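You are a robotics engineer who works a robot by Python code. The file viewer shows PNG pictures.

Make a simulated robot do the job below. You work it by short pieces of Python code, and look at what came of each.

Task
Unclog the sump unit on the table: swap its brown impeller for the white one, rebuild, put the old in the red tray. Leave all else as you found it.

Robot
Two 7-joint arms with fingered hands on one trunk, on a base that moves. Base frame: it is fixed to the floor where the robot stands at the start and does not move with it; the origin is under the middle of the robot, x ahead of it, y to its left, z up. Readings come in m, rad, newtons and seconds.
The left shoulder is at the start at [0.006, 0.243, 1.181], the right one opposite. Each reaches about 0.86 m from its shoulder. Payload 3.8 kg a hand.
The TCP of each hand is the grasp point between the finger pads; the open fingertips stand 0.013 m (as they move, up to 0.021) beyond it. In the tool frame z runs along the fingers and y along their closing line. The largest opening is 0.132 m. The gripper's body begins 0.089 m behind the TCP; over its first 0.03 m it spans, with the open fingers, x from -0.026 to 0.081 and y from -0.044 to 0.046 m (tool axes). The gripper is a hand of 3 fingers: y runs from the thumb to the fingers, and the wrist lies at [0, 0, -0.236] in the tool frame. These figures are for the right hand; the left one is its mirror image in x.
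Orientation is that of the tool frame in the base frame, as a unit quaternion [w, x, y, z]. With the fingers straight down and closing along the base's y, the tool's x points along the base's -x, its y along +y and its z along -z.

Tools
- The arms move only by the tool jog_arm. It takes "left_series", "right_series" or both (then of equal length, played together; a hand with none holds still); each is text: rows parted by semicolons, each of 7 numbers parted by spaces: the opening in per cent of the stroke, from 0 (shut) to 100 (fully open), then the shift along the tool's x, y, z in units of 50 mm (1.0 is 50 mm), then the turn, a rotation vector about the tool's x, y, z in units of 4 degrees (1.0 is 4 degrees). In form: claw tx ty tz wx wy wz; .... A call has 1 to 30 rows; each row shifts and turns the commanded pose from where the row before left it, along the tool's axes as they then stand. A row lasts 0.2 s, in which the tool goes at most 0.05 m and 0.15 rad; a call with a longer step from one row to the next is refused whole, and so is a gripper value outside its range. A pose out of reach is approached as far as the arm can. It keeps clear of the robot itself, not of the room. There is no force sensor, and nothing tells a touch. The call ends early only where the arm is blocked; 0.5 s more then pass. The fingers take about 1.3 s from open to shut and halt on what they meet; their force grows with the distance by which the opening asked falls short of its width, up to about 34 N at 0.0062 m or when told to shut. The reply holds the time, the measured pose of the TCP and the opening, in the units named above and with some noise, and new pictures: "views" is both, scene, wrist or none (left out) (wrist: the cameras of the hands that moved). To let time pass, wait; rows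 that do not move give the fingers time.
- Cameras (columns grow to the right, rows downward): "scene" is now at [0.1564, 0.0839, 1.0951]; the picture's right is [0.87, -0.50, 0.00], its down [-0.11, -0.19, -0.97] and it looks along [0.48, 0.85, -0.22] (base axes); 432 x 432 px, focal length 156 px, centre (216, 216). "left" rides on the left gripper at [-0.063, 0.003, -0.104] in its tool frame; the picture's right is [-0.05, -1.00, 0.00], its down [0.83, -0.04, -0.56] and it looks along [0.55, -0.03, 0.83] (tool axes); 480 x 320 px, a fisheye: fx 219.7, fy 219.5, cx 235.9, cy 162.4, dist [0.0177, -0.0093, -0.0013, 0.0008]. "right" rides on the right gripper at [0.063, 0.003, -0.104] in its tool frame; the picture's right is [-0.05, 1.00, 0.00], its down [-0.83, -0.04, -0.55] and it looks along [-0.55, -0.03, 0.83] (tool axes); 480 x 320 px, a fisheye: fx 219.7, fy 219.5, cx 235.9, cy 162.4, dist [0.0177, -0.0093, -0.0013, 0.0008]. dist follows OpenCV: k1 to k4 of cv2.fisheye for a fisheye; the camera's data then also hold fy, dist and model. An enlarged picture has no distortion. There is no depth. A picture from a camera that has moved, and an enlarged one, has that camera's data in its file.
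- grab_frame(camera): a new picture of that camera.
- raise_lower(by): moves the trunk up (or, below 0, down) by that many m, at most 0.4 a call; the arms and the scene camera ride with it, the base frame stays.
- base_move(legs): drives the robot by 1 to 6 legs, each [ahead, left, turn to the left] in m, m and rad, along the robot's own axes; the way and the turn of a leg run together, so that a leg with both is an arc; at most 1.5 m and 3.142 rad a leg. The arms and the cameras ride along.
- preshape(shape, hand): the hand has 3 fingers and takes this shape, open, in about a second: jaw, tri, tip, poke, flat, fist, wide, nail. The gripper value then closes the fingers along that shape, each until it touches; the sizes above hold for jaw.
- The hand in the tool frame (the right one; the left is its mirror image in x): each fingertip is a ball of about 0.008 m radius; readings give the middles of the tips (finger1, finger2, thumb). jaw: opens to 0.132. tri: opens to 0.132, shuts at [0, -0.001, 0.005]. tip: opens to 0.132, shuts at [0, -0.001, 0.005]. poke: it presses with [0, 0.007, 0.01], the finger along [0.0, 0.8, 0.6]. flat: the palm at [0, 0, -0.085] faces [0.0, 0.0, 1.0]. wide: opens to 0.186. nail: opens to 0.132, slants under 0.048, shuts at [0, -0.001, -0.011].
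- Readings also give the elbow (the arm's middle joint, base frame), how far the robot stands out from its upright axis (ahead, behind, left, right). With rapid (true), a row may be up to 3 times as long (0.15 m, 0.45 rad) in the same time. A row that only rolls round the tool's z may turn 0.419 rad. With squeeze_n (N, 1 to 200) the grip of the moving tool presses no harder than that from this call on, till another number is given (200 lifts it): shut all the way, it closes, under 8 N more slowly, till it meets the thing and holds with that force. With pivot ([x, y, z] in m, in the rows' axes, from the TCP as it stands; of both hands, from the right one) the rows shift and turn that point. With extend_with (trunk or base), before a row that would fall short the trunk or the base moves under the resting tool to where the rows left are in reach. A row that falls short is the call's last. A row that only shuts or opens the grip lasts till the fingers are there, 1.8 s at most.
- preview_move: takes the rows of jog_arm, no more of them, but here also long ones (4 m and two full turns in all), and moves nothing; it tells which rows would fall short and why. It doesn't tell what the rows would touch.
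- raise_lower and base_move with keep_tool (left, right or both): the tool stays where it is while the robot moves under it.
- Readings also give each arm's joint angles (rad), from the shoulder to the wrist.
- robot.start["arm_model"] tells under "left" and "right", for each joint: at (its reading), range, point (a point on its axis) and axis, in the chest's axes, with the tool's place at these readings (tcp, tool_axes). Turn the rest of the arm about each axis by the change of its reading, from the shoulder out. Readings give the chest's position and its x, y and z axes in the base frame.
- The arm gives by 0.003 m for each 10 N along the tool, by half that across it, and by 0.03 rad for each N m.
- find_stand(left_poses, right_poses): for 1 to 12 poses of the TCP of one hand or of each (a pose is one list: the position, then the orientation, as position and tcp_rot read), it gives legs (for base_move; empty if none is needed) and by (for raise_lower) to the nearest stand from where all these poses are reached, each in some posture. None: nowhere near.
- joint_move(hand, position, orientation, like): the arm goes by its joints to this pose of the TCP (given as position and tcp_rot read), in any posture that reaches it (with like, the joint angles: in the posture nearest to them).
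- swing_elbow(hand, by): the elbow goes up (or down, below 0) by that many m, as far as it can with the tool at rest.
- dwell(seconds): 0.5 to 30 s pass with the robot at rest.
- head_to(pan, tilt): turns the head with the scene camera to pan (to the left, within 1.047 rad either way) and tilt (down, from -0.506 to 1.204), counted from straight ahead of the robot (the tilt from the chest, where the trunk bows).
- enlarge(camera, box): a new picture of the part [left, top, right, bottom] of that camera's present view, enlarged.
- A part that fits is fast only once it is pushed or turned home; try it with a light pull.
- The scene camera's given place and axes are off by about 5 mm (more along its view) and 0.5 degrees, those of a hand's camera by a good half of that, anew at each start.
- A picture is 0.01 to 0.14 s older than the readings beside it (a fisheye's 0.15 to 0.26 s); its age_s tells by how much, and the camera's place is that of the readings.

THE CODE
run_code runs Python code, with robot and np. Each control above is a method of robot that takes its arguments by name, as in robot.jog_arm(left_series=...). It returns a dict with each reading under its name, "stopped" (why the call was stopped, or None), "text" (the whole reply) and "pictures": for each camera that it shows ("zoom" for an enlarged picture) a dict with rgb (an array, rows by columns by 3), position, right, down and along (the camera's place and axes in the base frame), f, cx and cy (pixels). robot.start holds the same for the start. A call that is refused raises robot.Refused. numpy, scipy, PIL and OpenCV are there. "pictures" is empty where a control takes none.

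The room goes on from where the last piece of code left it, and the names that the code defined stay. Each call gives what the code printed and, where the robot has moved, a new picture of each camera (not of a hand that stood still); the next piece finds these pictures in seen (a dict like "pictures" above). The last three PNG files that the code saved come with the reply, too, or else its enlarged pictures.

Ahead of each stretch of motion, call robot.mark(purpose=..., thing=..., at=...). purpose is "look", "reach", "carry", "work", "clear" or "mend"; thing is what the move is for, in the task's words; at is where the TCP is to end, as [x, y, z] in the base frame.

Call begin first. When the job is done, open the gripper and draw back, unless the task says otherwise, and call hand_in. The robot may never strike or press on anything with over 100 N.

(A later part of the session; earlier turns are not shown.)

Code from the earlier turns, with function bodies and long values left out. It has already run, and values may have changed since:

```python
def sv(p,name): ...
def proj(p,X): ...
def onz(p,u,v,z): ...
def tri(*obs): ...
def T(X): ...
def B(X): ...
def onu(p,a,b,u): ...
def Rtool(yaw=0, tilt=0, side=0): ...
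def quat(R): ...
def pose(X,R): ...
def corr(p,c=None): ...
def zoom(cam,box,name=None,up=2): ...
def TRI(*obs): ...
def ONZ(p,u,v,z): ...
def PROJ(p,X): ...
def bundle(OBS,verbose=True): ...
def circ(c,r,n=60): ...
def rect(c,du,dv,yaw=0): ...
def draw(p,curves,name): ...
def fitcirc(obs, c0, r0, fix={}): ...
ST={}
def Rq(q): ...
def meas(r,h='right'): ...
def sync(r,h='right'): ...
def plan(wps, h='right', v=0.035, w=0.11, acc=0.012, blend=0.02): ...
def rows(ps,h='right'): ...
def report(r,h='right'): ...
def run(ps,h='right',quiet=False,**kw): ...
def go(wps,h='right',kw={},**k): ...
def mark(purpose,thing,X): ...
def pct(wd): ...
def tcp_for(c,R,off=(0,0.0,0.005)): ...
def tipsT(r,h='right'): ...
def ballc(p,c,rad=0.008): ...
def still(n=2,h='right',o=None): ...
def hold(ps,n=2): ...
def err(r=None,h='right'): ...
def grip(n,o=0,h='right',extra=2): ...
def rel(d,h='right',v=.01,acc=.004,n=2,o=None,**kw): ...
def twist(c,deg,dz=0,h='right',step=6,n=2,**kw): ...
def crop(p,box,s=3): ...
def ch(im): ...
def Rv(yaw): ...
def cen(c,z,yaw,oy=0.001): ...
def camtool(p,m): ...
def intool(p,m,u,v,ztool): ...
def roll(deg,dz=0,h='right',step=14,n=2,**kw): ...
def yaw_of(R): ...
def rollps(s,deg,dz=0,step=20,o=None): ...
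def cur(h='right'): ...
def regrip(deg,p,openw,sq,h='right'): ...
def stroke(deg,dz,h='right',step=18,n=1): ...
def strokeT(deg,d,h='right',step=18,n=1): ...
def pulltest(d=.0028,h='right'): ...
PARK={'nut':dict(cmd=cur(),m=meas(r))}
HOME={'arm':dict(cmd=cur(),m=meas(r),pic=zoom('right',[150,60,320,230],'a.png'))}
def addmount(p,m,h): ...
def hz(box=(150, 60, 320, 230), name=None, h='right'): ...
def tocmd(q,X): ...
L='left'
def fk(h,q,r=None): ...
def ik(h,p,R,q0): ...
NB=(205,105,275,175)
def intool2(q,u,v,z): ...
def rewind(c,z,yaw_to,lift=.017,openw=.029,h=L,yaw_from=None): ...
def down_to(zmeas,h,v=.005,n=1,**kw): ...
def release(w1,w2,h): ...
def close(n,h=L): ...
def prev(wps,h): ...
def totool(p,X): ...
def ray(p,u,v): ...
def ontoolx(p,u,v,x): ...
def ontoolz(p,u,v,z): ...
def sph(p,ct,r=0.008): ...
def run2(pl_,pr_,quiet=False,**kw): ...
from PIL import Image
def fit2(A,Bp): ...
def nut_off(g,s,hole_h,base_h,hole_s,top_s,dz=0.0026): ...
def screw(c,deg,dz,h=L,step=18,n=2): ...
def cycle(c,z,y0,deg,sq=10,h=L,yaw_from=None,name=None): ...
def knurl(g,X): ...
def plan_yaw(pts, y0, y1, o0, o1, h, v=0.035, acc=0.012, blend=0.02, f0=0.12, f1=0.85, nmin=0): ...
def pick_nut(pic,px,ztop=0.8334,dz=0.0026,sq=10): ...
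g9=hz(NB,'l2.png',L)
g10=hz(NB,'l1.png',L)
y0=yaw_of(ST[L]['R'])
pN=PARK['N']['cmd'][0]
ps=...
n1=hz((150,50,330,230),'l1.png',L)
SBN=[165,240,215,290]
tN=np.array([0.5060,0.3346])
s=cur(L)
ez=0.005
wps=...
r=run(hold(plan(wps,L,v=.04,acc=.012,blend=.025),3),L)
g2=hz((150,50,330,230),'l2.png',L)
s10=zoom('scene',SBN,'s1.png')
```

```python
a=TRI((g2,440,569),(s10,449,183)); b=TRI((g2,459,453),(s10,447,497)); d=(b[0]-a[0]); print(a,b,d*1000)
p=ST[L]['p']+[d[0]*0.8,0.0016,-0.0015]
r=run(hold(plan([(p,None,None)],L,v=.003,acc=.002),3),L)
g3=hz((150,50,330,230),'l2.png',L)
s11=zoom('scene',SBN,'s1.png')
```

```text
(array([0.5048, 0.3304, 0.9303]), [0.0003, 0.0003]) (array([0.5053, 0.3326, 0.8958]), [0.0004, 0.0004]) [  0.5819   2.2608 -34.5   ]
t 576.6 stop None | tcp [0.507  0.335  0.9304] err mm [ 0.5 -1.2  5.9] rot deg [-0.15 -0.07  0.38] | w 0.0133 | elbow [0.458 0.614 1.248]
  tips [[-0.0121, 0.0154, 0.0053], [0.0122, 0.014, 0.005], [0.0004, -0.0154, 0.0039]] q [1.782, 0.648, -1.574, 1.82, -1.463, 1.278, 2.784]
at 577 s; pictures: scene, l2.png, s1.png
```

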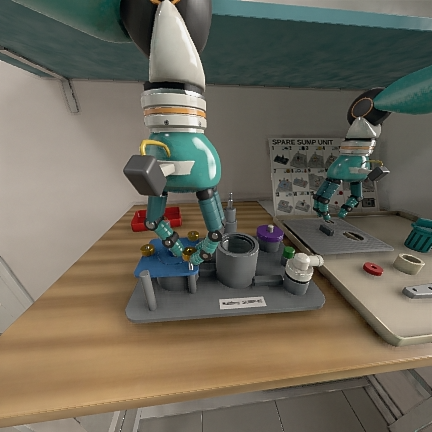

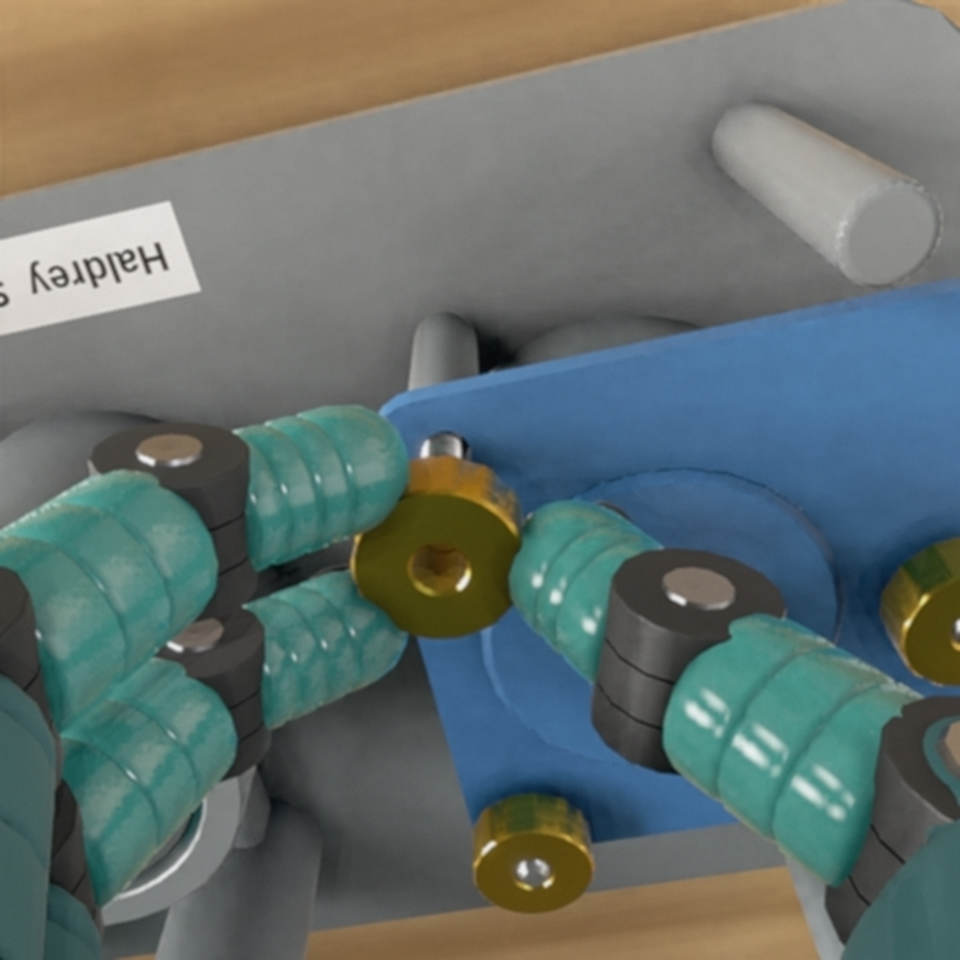

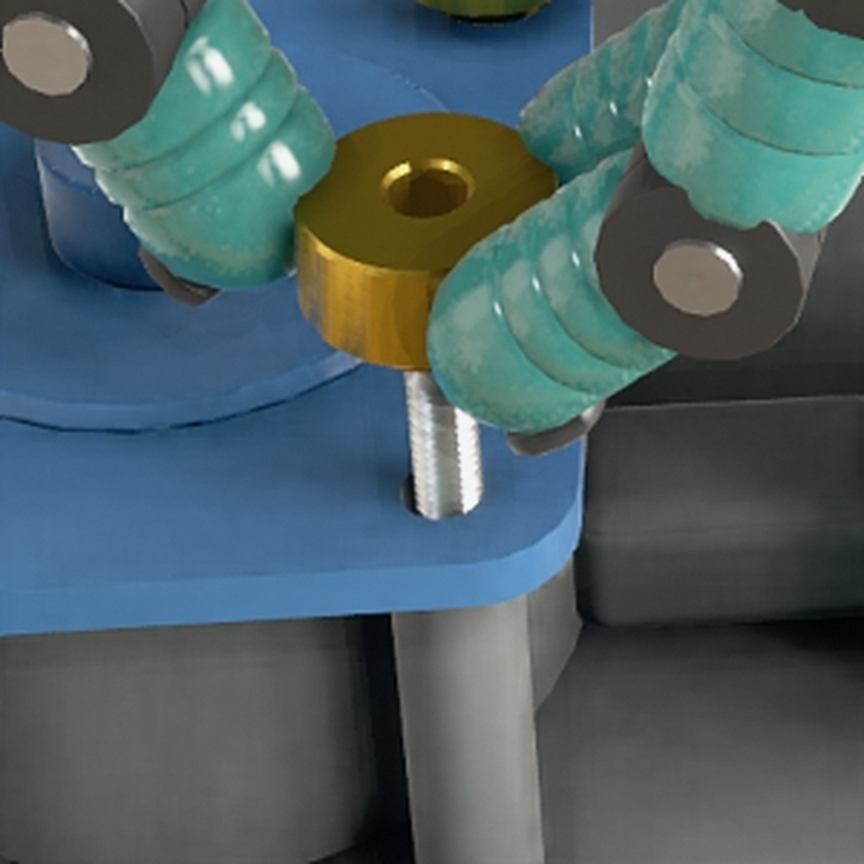

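```python
a=TRI((g3,440,569),(s11,427,188)); b=TRI((g3,442,452),(s11,447,497)); d=(b[0]-a[0]); print(a,b,d*1000)
p=ST[L]['p']+[np.clip(d[0],-.001,.001)*0.7,0,0]; R_=ST[L]['R']
ps=[(p+[0,0,-z],R_,0) for z in (.001,.0028,.0046,.0062,.007)]
r=run(hold(ps,2),L)
g3=hz(NB,'l1.png',L)
s11=zoom('scene',SBN,'s1.png')
```

```text
(array([0.5067, 0.3327, 0.9284]), [0.0001, 0.0001]) (array([0.5055, 0.3328, 0.8955]), [0.0003, 0.0003]) [ -1.1671   0.0881 -32.9   ]
t 578.1 stop None | tcp [0.5071 0.3349 0.9233] err mm [ 1.4 -1.3  5.8] rot deg [-0.15 -0.07  0.38] | w 0.0133 | elbow [0.46  0.619 1.244]
  tips [[-0.0121, 0.0154, 0.0053], [0.0122, 0.014, 0.005], [0.0004, -0.0154, 0.0039]] q [1.772, 0.641, -1.583, 1.819, -1.477, 1.267, 2.789]
at 578 s; pictures: scene, left, l1.png, s1.png
```

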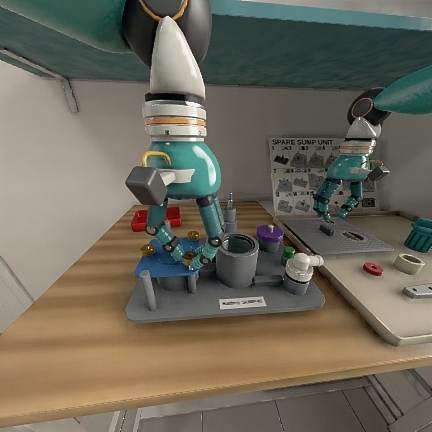

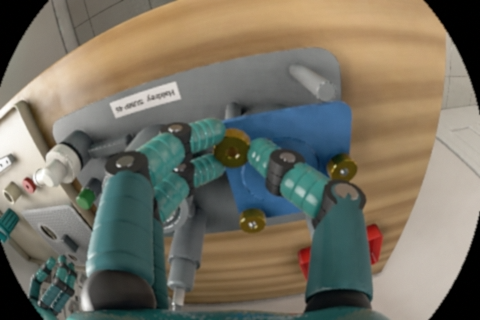

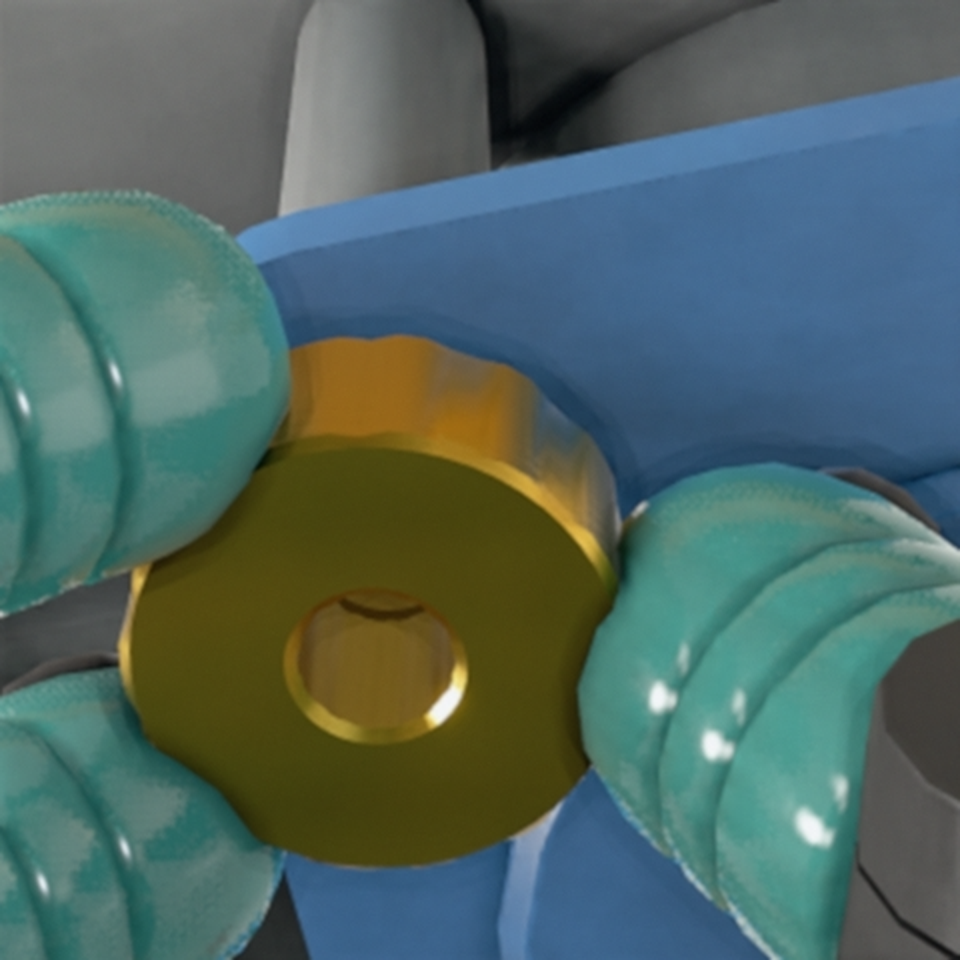

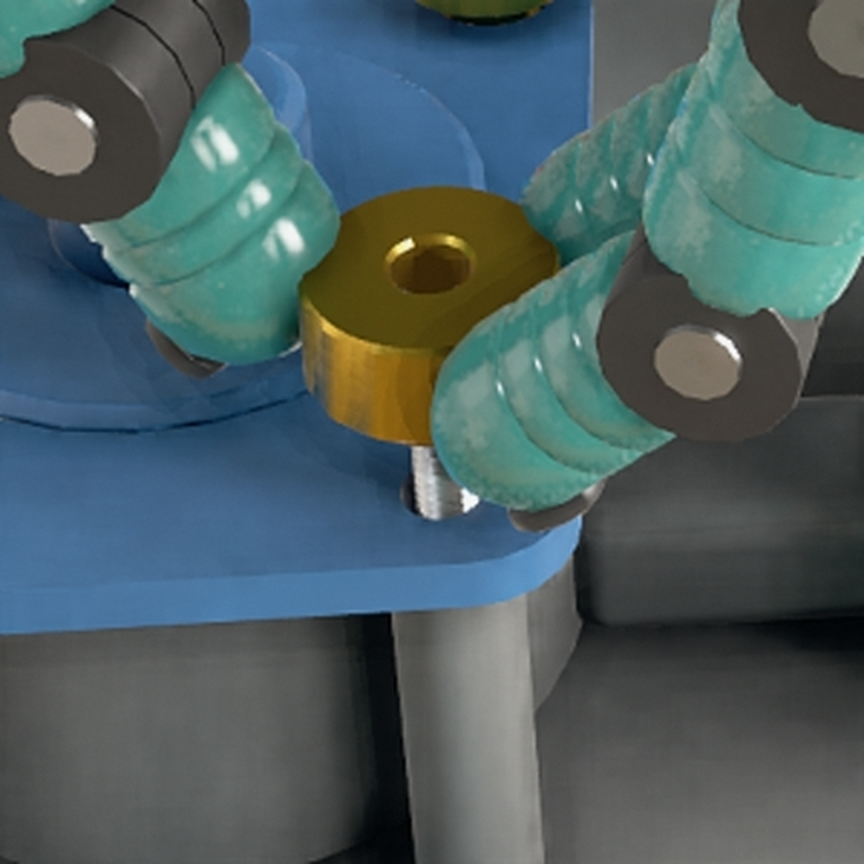

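```python
p=ST[L]['p'].copy(); p[2]=0.9087
r=run(hold(plan([(p,None,None)],L,v=.003,acc=.002),2),L)
g4=hz(NB,'l1.png',L)
cN=np.array([0.5049,0.3337])
mark('work','brass nut',[cN[0],cN[1],0.9135])
r=screw(cN,-318,-0.0009)
g5=hz(NB,'l2.png',L)
```

```text
t 579.4 stop None | tcp [0.5049 0.3343 0.9157] err mm [-0.8 -1.9  7. ] rot deg [-0.15 -0.07  0.38] | w 0.0133 | elbow [0.459 0.618 1.242]
  tips [[-0.0113, 0.0141, 0.0052], [0.0122, 0.014, 0.005], [0.0004, -0.0154, 0.0039]] q [1.759, 0.634, -1.592, 1.817, -1.492, 1.257, 2.793]
t 583.9 stop None | tcp [0.5044 0.3366 0.9137] err mm [0.6 0.5 5.9] rot deg [-0.23 -0.23 -0.01] | w 0.0134 | elbow [0.458 0.622 1.222]
  tips [[-0.0113, 0.0141, 0.0052], [0.0122, 0.014, 0.005], [0.0004, -0.0154, 0.0039]] q [1.686, 0.634, -1.515, 1.822, -1.548, 1.323, -2.754]
at 584 s; pictures: scene, left, l1.png, l2.png
```

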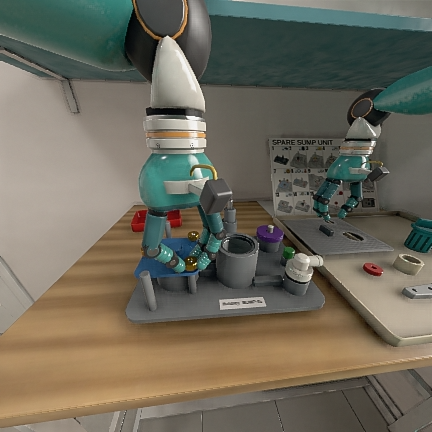

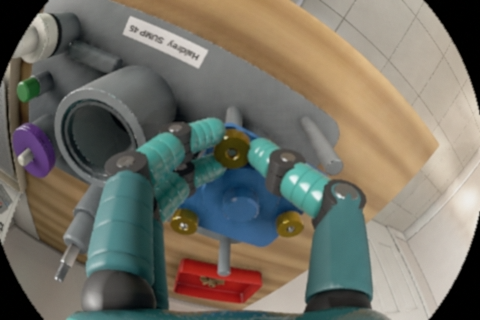

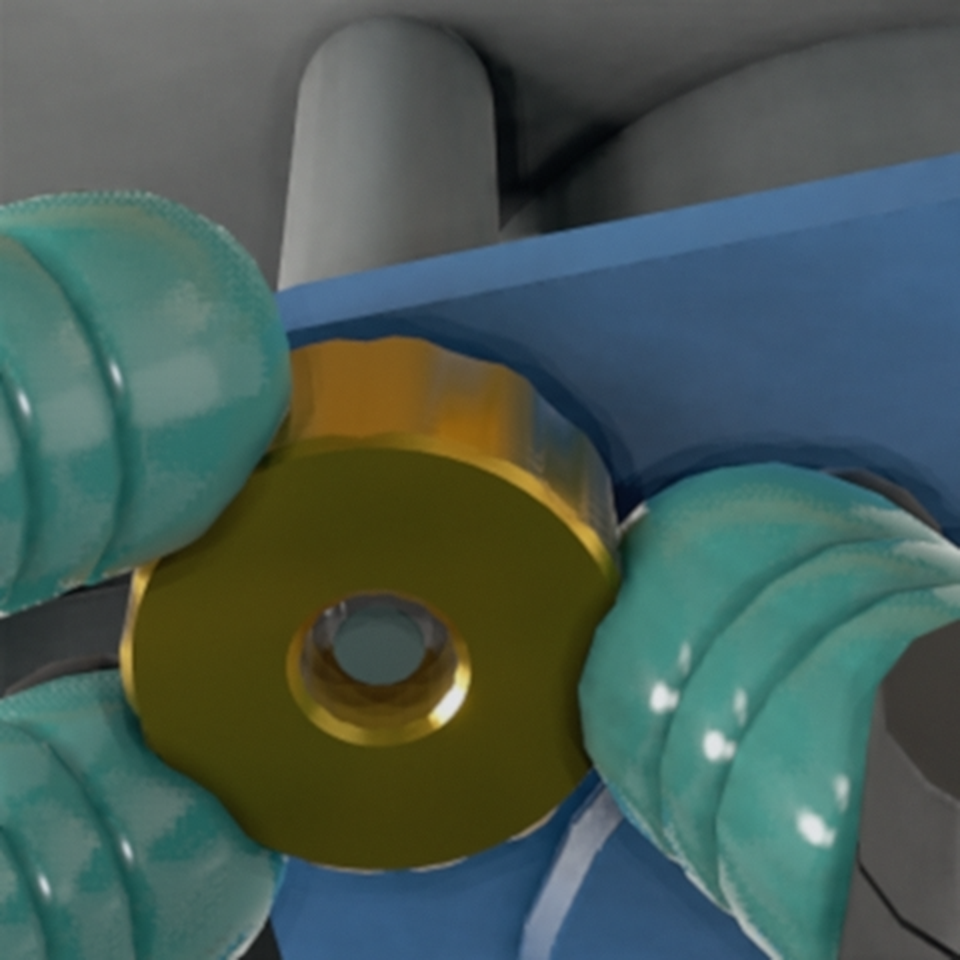

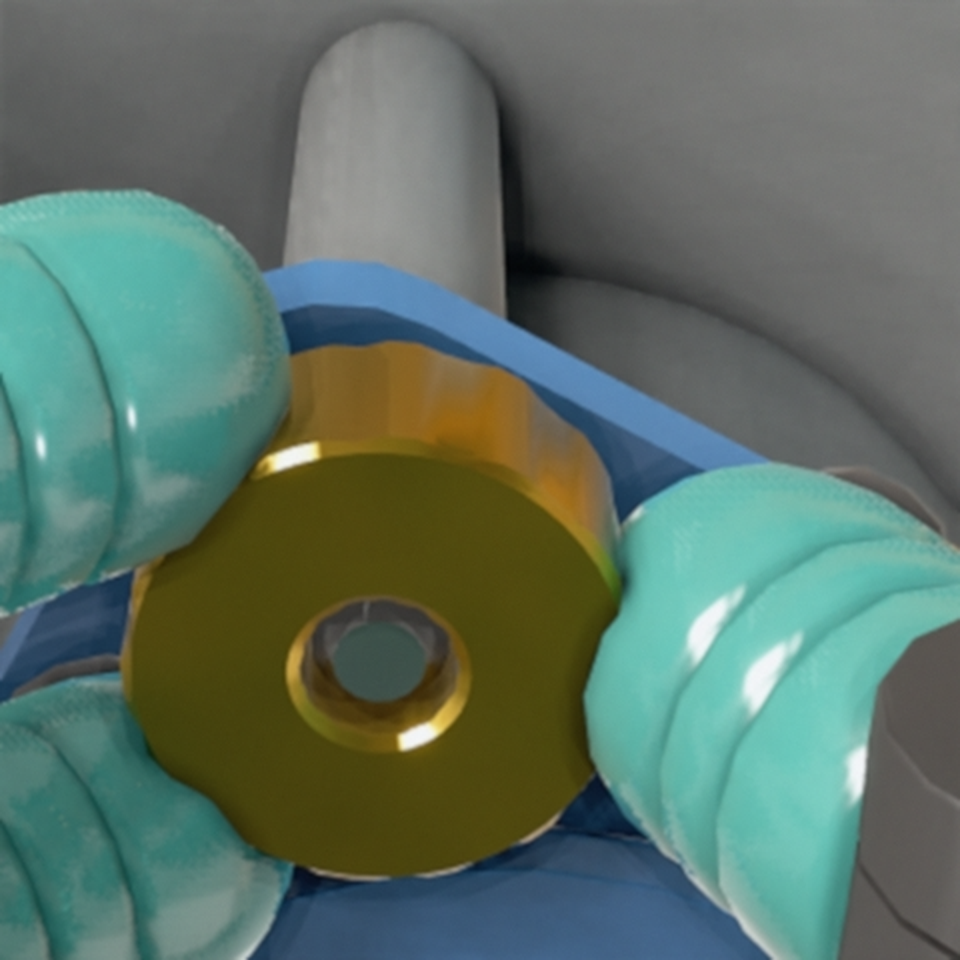

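```python
cN=np.array([0.505,0.3334])
g6=cycle(cN,0.9093,163,-318,yaw_from=-155)
g7=cycle(cN,0.9084,163,-318,yaw_from=-155,name='l1.png')
```

```text
w 0.0137 0.0128 err0 [-0.1 -1.3  5.5]
t 595.5 stop None | tcp [0.5056 0.3315 0.9149] err mm [ 0.6 -1.9  6.5] rot deg [-0.    0.23 -0.01] | w 0.0128 | elbow [0.459 0.616 1.226]
  tips [[-0.0118, 0.0107, 0.006], [0.0116, 0.0107, 0.0054], [0.0003, -0.018, 0.0037]] q [1.7, 0.62, -1.529, 1.805, -1.531, 1.316, -2.761]
w 0.0128 0.012 err0 [ 0.6 -1.6  6.7]
t 607.5 stop None | tcp [0.5063 0.3318 0.9149] err mm [ 1.3 -1.6  7.4] rot deg [-0.23 -0.    0.24] | w 0.012 | elbow [0.458 0.616 1.235]
  tips [[-0.0119, 0.0111, 0.0069], [0.0116, 0.0113, 0.0047], [-0.0004, -0.0182, 0.004]] q [1.73, 0.625, -1.566, 1.81, -1.513, 1.278, -2.758]
at 608 s; pictures: scene, l1.png
```

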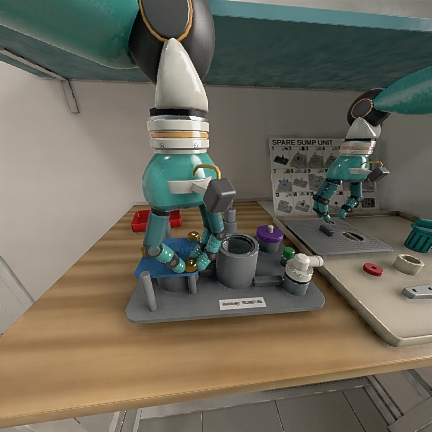

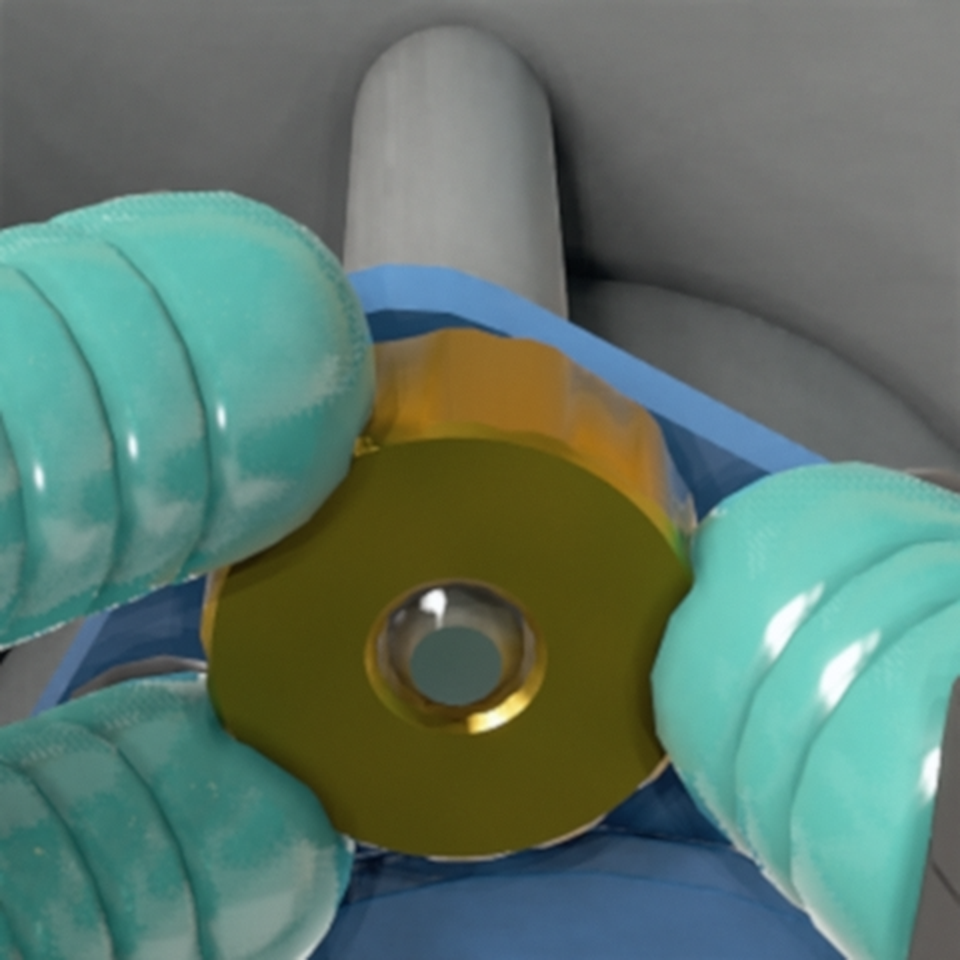

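```python
r=rewind(cN,0.9065,163,lift=.019,openw=.028,yaw_from=-155); report(r,L)
r=close(18,L); report(r,L)
r=strokeT(-182,[0,0,-.0004],L,step=17,n=1); report(r,L)
g8=hz(NB,'l1.png',L)
r=strokeT(-52,[0,0,-.0006],L,step=7,n=2); report(r,L)
g9=hz(NB,'l2.png',L)
```

```text
t 614.0 stop None | tcp [0.5052 0.333  0.9133] err mm [ 0.2 -0.4  6.8] rot deg [ 0.21 -0.08  0.15] | w 0.0271 | elbow [0.45  0.581 1.311]
  tips [[-0.0118, 0.0217, 0.0055], [0.0123, 0.0218, 0.0048], [-0.0006, -0.0239, 0.0037]] q [2.002, 0.574, -1.897, 1.803, -1.283, 0.986, 2.735]
t 615.7 stop None | tcp [0.5037 0.3334 0.9126] err mm [-1.3 -0.   6.1] rot deg [ 0.21 -0.08  0.15] | w 0.012 | elbow [0.45  0.581 1.311]
  tips [[-0.0119, 0.0109, 0.0059], [0.0125, 0.0117, 0.0051], [-0.0001, -0.0168, 0.0034]] q [2.002, 0.574, -1.897, 1.803, -1.285, 0.984, 2.735]
t 619.1 stop None | tcp [0.506  0.3326 0.9119] err mm [ 1.  -0.8  5.8] rot deg [0.15 0.06 0.09] | w 0.0127 | elbow [0.457 0.605 1.259]
  tips [[-0.0119, 0.0109, 0.0059], [0.0125, 0.0117, 0.0051], [-0.0001, -0.0168, 0.0034]] q [1.824, 0.614, -1.679, 1.805, -1.44, 1.183, -0.394]
t 621.7 stop None | tcp [0.5022 0.3364 0.9133] err mm [-2.8  3.   7.8] rot deg [ 0.25  0.07 -0.07] | w 0.0116 | elbow [0.459 0.61  1.247]
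  tips [[-0.0119, 0.0141, 0.0058], [0.012, 0.0069, 0.0039], [-0.0004, -0.0158, 0.0033]] q [1.791, 0.623, -1.642, 1.812, -1.466, 1.216, -1.302]
at 622 s; pictures: scene, left, l1.png, l2.png
```

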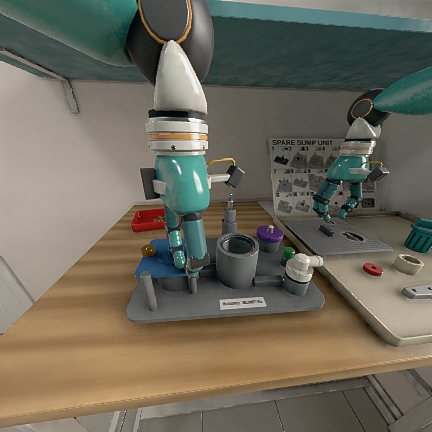

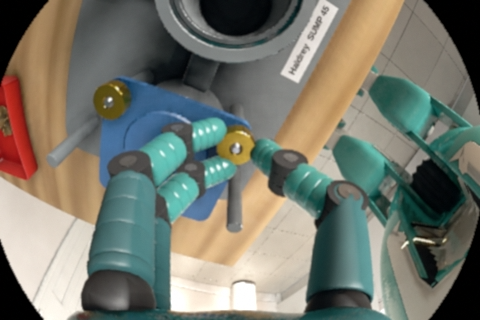

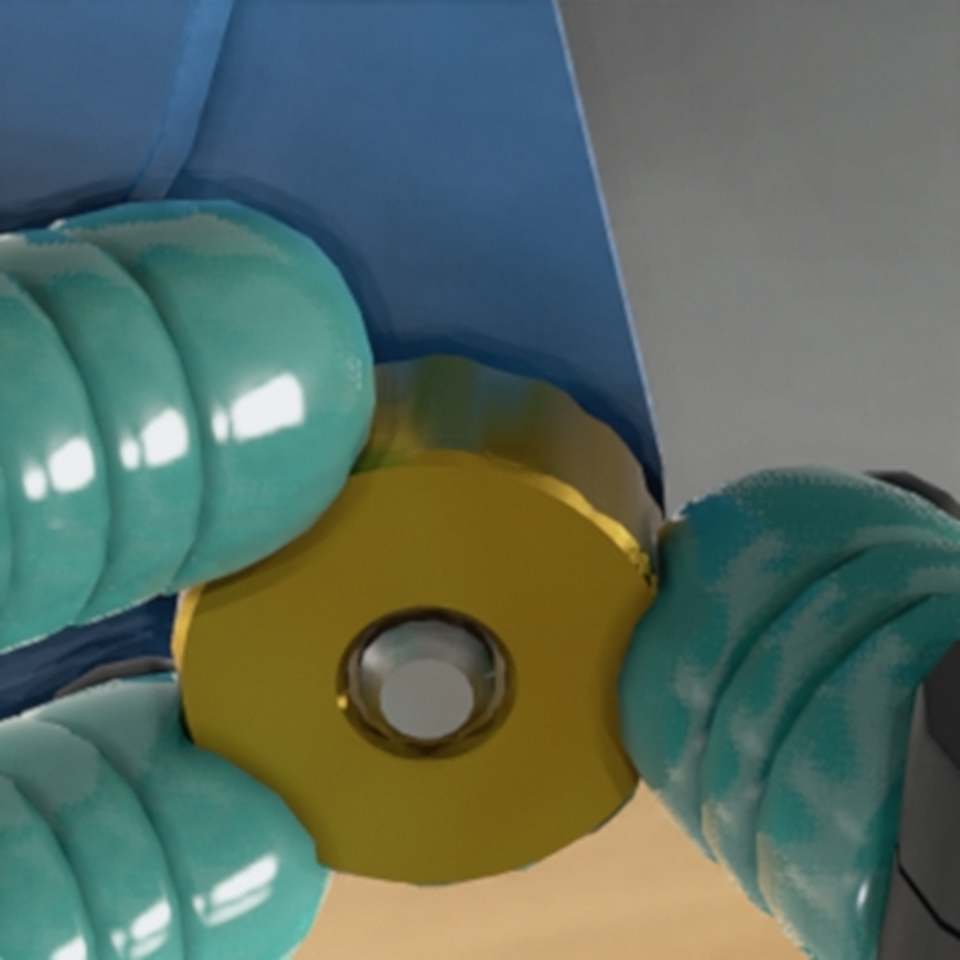

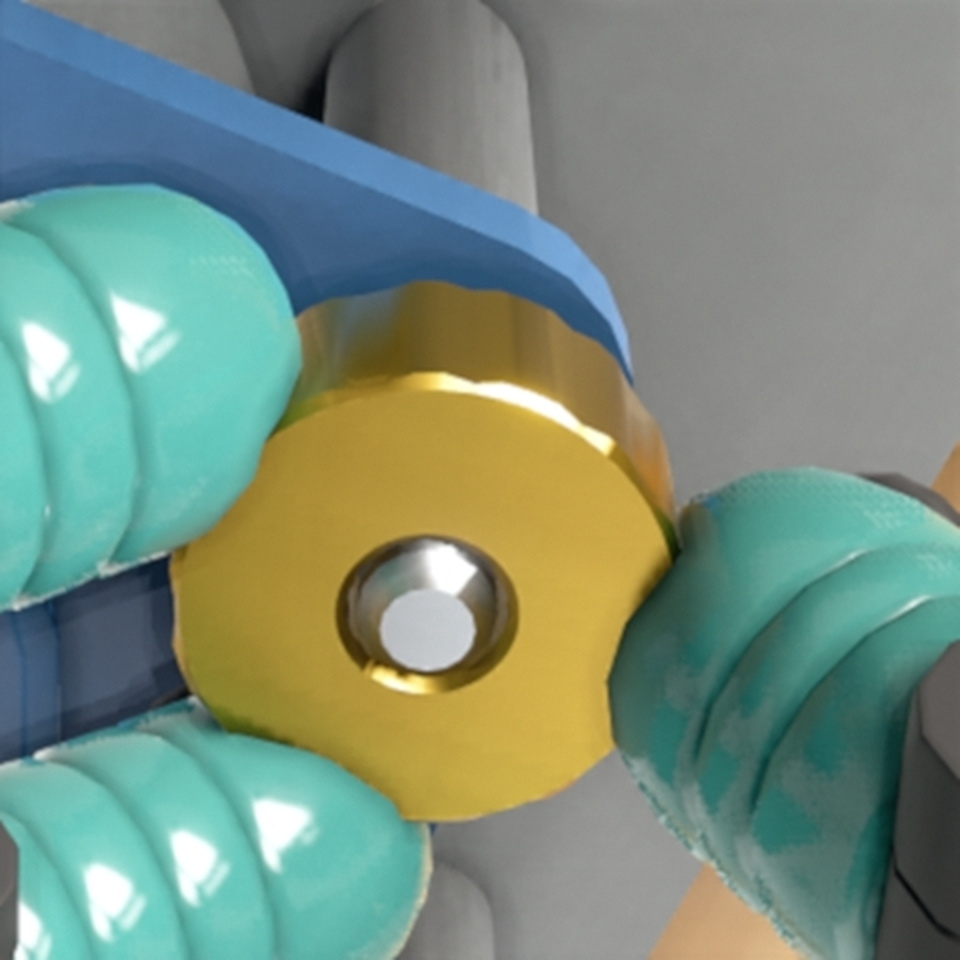

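```python
y0=yaw_of(ST[L]['R']); print(y0)
rest=np.array([0.44,0.57,0.96])
mark('clear','brass nut',rest)
s=cur(L); run([(s[0]+[0,0,.002],s[1],pct(.021))],L,quiet=True)
ps=plan_yaw([np.r_[s[0][:2],0.95],rest],y0,-20,pct(.022),pct(.08),L,v=.04,f0=0.3,f1=0.95,blend=.015)
r=run(hold(ps,1),L,rapid=True)
m1=hz((110,0,370,260),'r1.png','right')
s9=zoom('scene',[125,195,265,335],'s1.png')
Image.fromarray(np.hstack([HOME['mesh']['wide']['rgb'],HOME['meshwide']['rgb']])).save('cmp.png')
print(HOME['mesh']['cmd'][0],HOME['mesh']['m'][0],yaw_of(HOME['mesh']['cmd'][1]),HOME['meshwide']['cmd'][0],PARK['mesh']['cmd'][0],PARK['mesh']['m'][0],yaw_of(PARK['mesh']['cmd'][1]))
print(HOME['mesh']['wide']['f'],HOME['mesh']['pic']['f'],m1['f'])
```

```text
-70.99999999999999
t 625.8 stop None | tcp [0.4409 0.5695 0.9671] err mm [ 0.9 -0.5  7.1] rot deg [-0.11  0.04 -0.06] | w 0.08 | elbow [0.308 0.82  1.295]
  tips [[-0.0117, 0.0489, 0.0063], [0.012, 0.0482, 0.0052], [-0.0004, -0.0488, 0.0044]] q [1.796, 1.454, -1.707, 2.335, -1.452, 1.236, -0.733]
[0.5629 0.3222 0.9325] [0.5607 0.319  0.9337] -1.6999999999999986 [0.5625 0.322  0.958 ] [ 0.675  -0.04    0.8452] [ 0.6746 -0.0426  0.8509] 4.347496838707192e-15
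369.0 1092.2 561.0
at 626 s; pictures: scene, left, r1.png, s1.png, cmp.png
```

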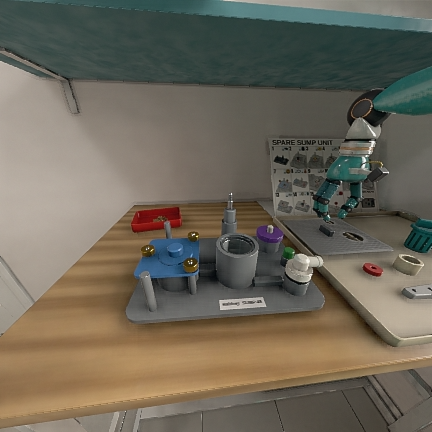

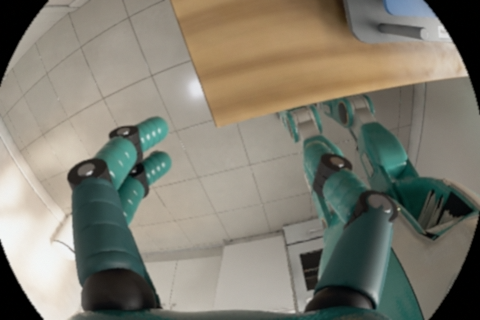

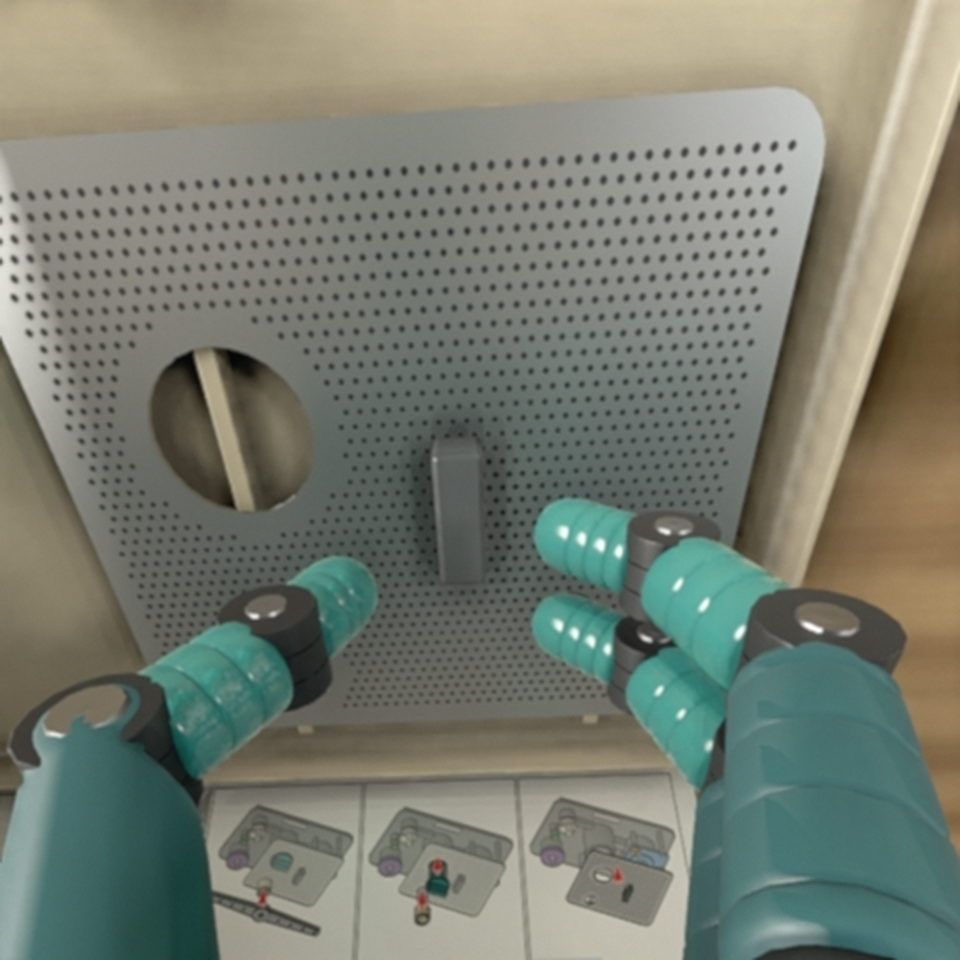

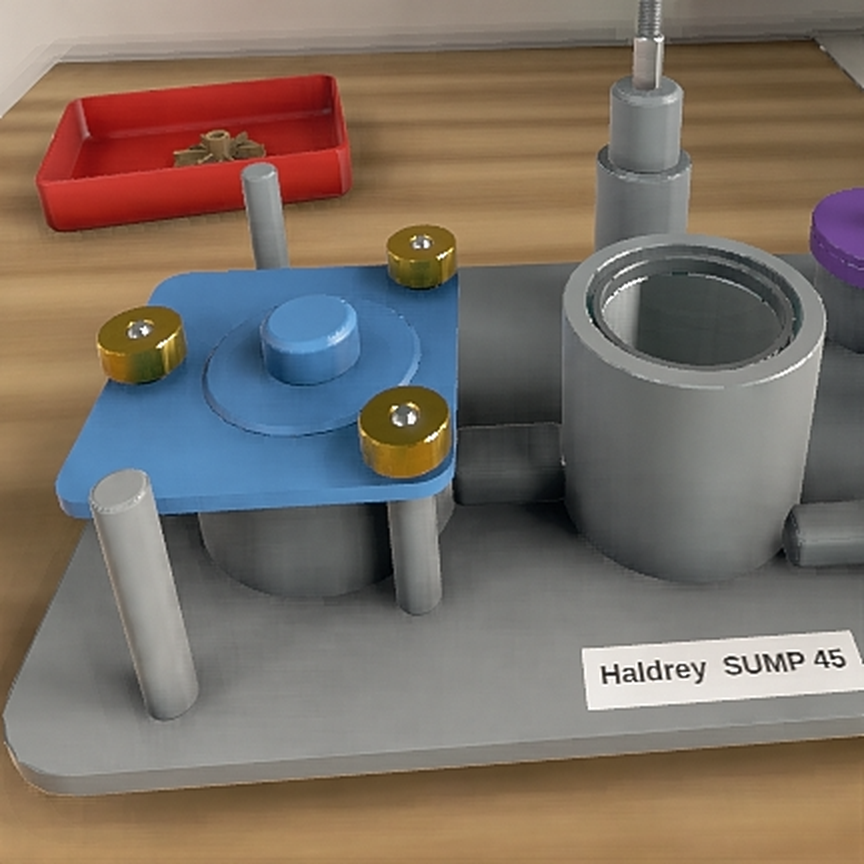

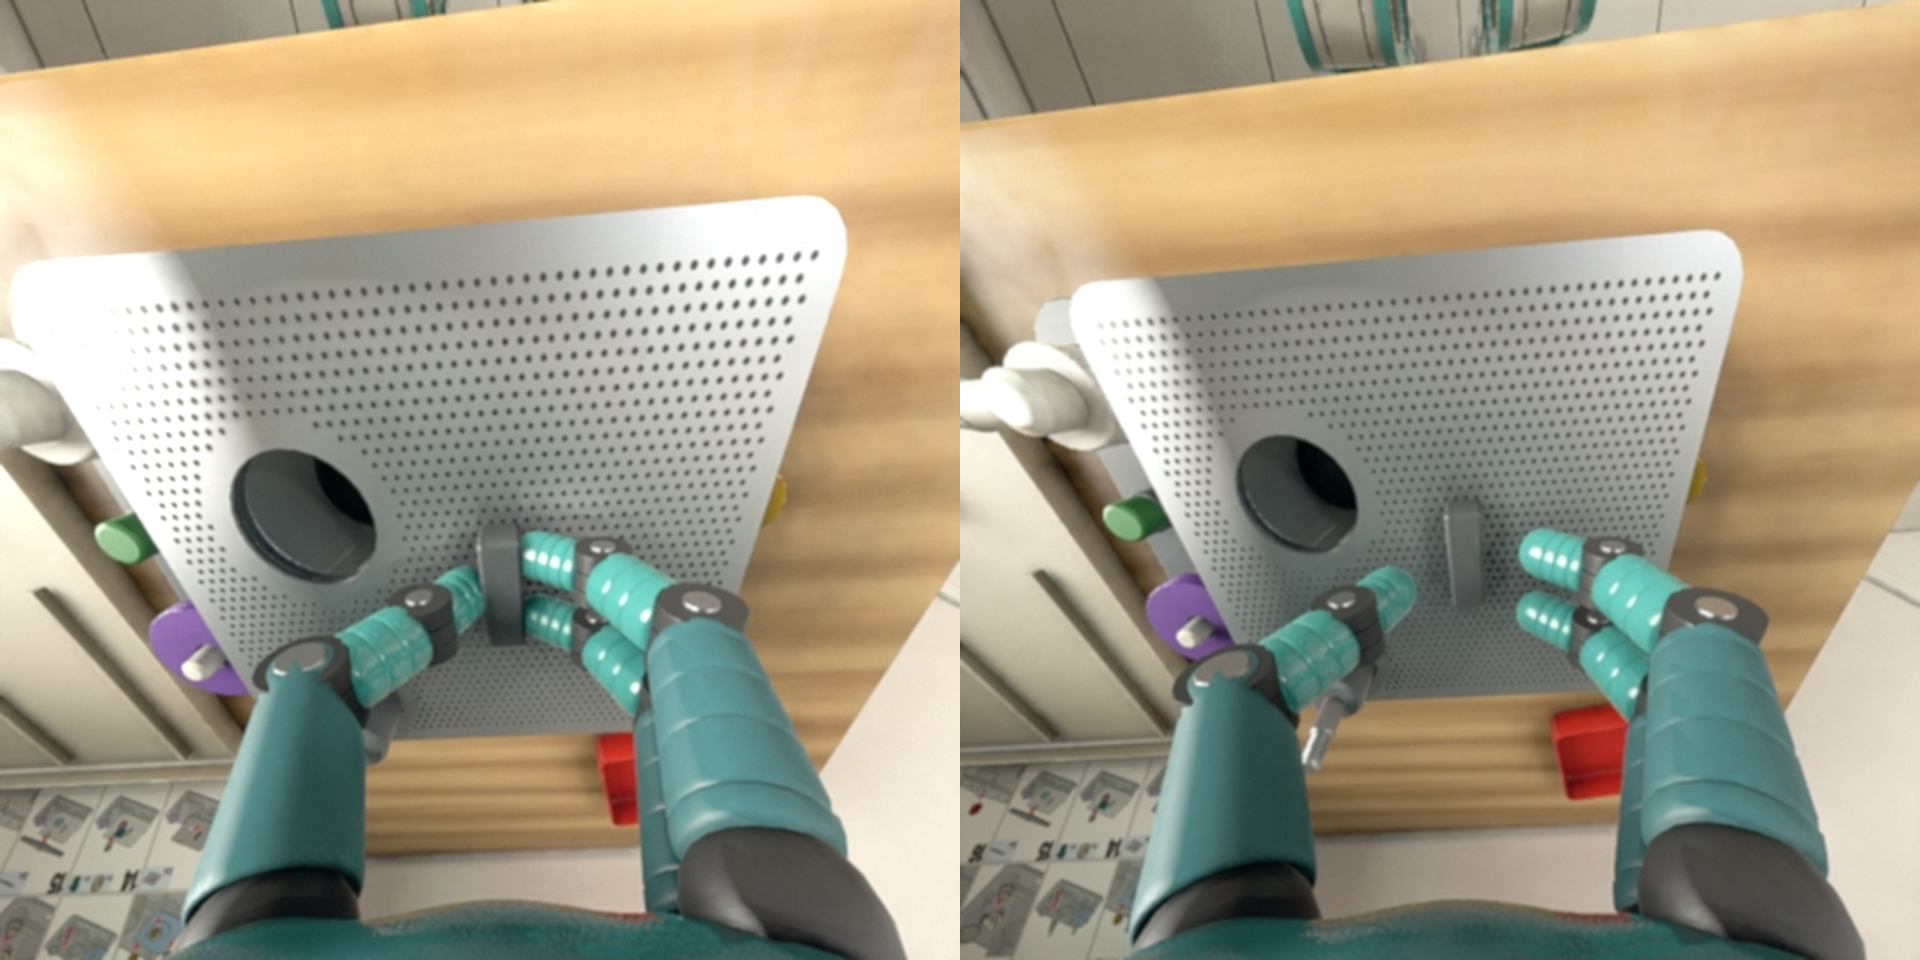

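```python
hc=ONZ(m1,459,520,0.8495); print('handle',hc,tocmd(m1,hc))
pm=np.array([0.675,-0.0405,0.8492])
mark('reach','mesh plate',pm)
r=run(hold(plan([(pm,None,pct(.028))],'right',v=.015,acc=.005),1),'right')
r=run([(ST['right']['p'],ST['right']['R'],0)]*4,'right',squeeze_n=26)
def samebox(p):  # find the box of an old picture from its focal length
    return p['f']
for bx in [(80,0,400,320),(60,0,420,320),(70,0,410,320)]:
    q=zoom('right',list(bx)); print(bx,q['f'],q['rgb'].shape)
```

```text
handle [ 0.6759 -0.0422  0.8495] [ 0.6766 -0.0393  0.8472]
t 627.5 stop None | tcp [ 0.6737 -0.0432  0.8508] err mm [-1.3 -2.7  1.6] rot deg [-0.2   0.16  0.05] | w 0.027 | elbow [ 0.396 -0.116  1.172]
  tips [[0.0118, 0.0222, 0.0057], [-0.0123, 0.0217, 0.0057], [0.0, -0.0229, 0.0034]] q [1.339, 1.033, -1.405, 1.121, 1.653, -1.29, -1.213]
t 629.3 stop None | tcp [ 0.6738 -0.0432  0.8506] err mm [-1.2 -2.7  1.4] rot deg [-0.09  0.14  0.05] | w 0.0114 | elbow [ 0.396 -0.116  1.172]
  tips [[0.012, 0.0118, 0.0051], [-0.0118, 0.0131, 0.0047], [0.0002, -0.0121, 0.0029]] q [1.337, 1.035, -1.405, 1.121, 1.655, -1.288, -1.213]
(80, 0, 400, 320) 407.4 (960, 960, 3)
(60, 0, 420, 320) 332.2 (960, 960, 3)
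(70, 0, 410, 320) 369.6 (960, 960, 3)
at 629 s; pictures: scene, right, 711_zoom.png, 712_zoom.png, 713_zoom.png
```

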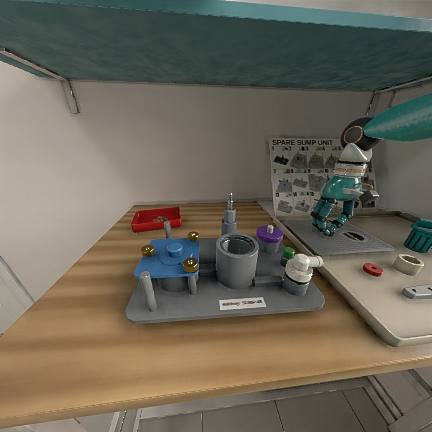

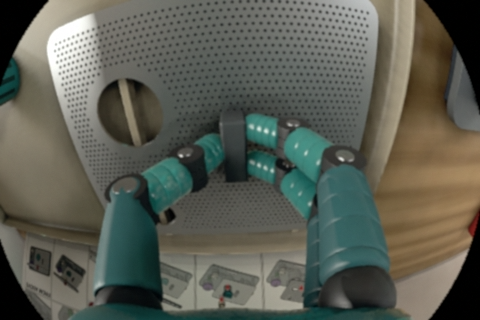

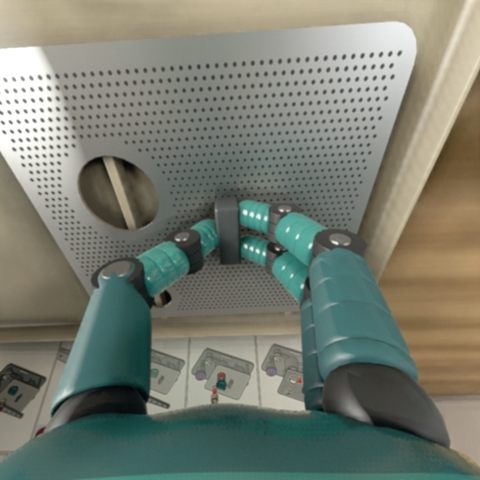

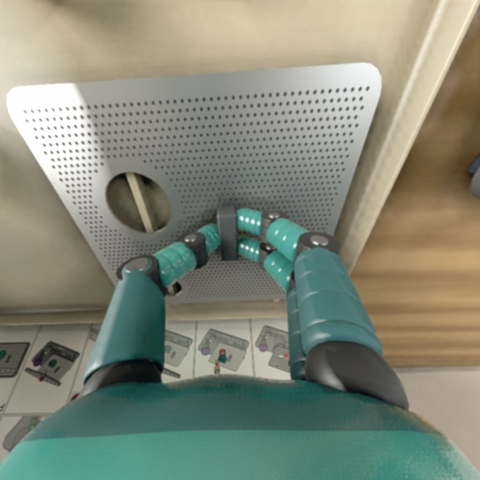

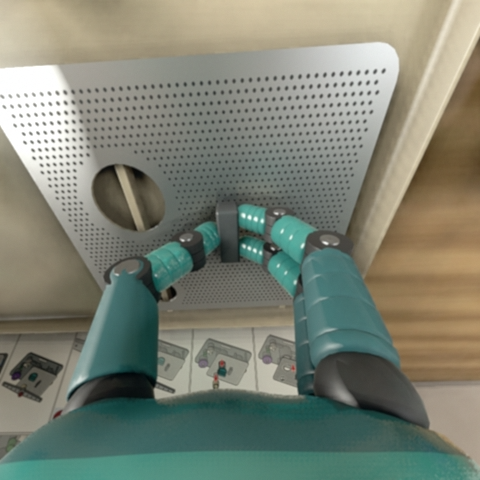

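```python
m2=hz((60,0,400,260),'r0.png','right'); print(m2['f'])
mark('carry','mesh plate',[0.5607,0.319,0.9337])
wps=[((0.675,-0.0405,0.875),None,None),((0.64,-0.03,0.935),None,None),((0.566,0.0,0.975),None,None),((0.5629,0.08,1.002),Rv(-1),None),((0.5629,0.3222,1.002),Rv(-1.7),None)]
print(prev(wps,'right'))
r=run(hold(plan(wps,'right',v=.03,acc=.007,blend=.03),3),'right')
m3=hz((60,0,400,260),'r1.png','right')
s14=zoom('scene',[195,160,275,240],'s1.png')
```

```text
369.0
every row is in reach
right fingertips at the last pose, as now bent (base frame): [[0.365, 0.529, 0.998], [0.387, 0.54, 0.998], [0.385, 0.512, 1.0]]
t 634.2 stop None | tcp [0.5614 0.3206 1.0023] err mm [-1.5 -1.6  0.3] rot deg [-0.05 -0.22  0.13] | w 0.0113 | elbow [0.462 0.038 1.251]
  tips [[0.012, 0.0118, 0.0051], [-0.0126, 0.012, 0.0057], [0.0002, -0.0121, 0.0029]] q [1.768, 0.62, -1.36, 1.583, 1.724, -1.515, -0.215]
at 634 s; pictures: scene, right, r0.png, r1.png, s1.png
```

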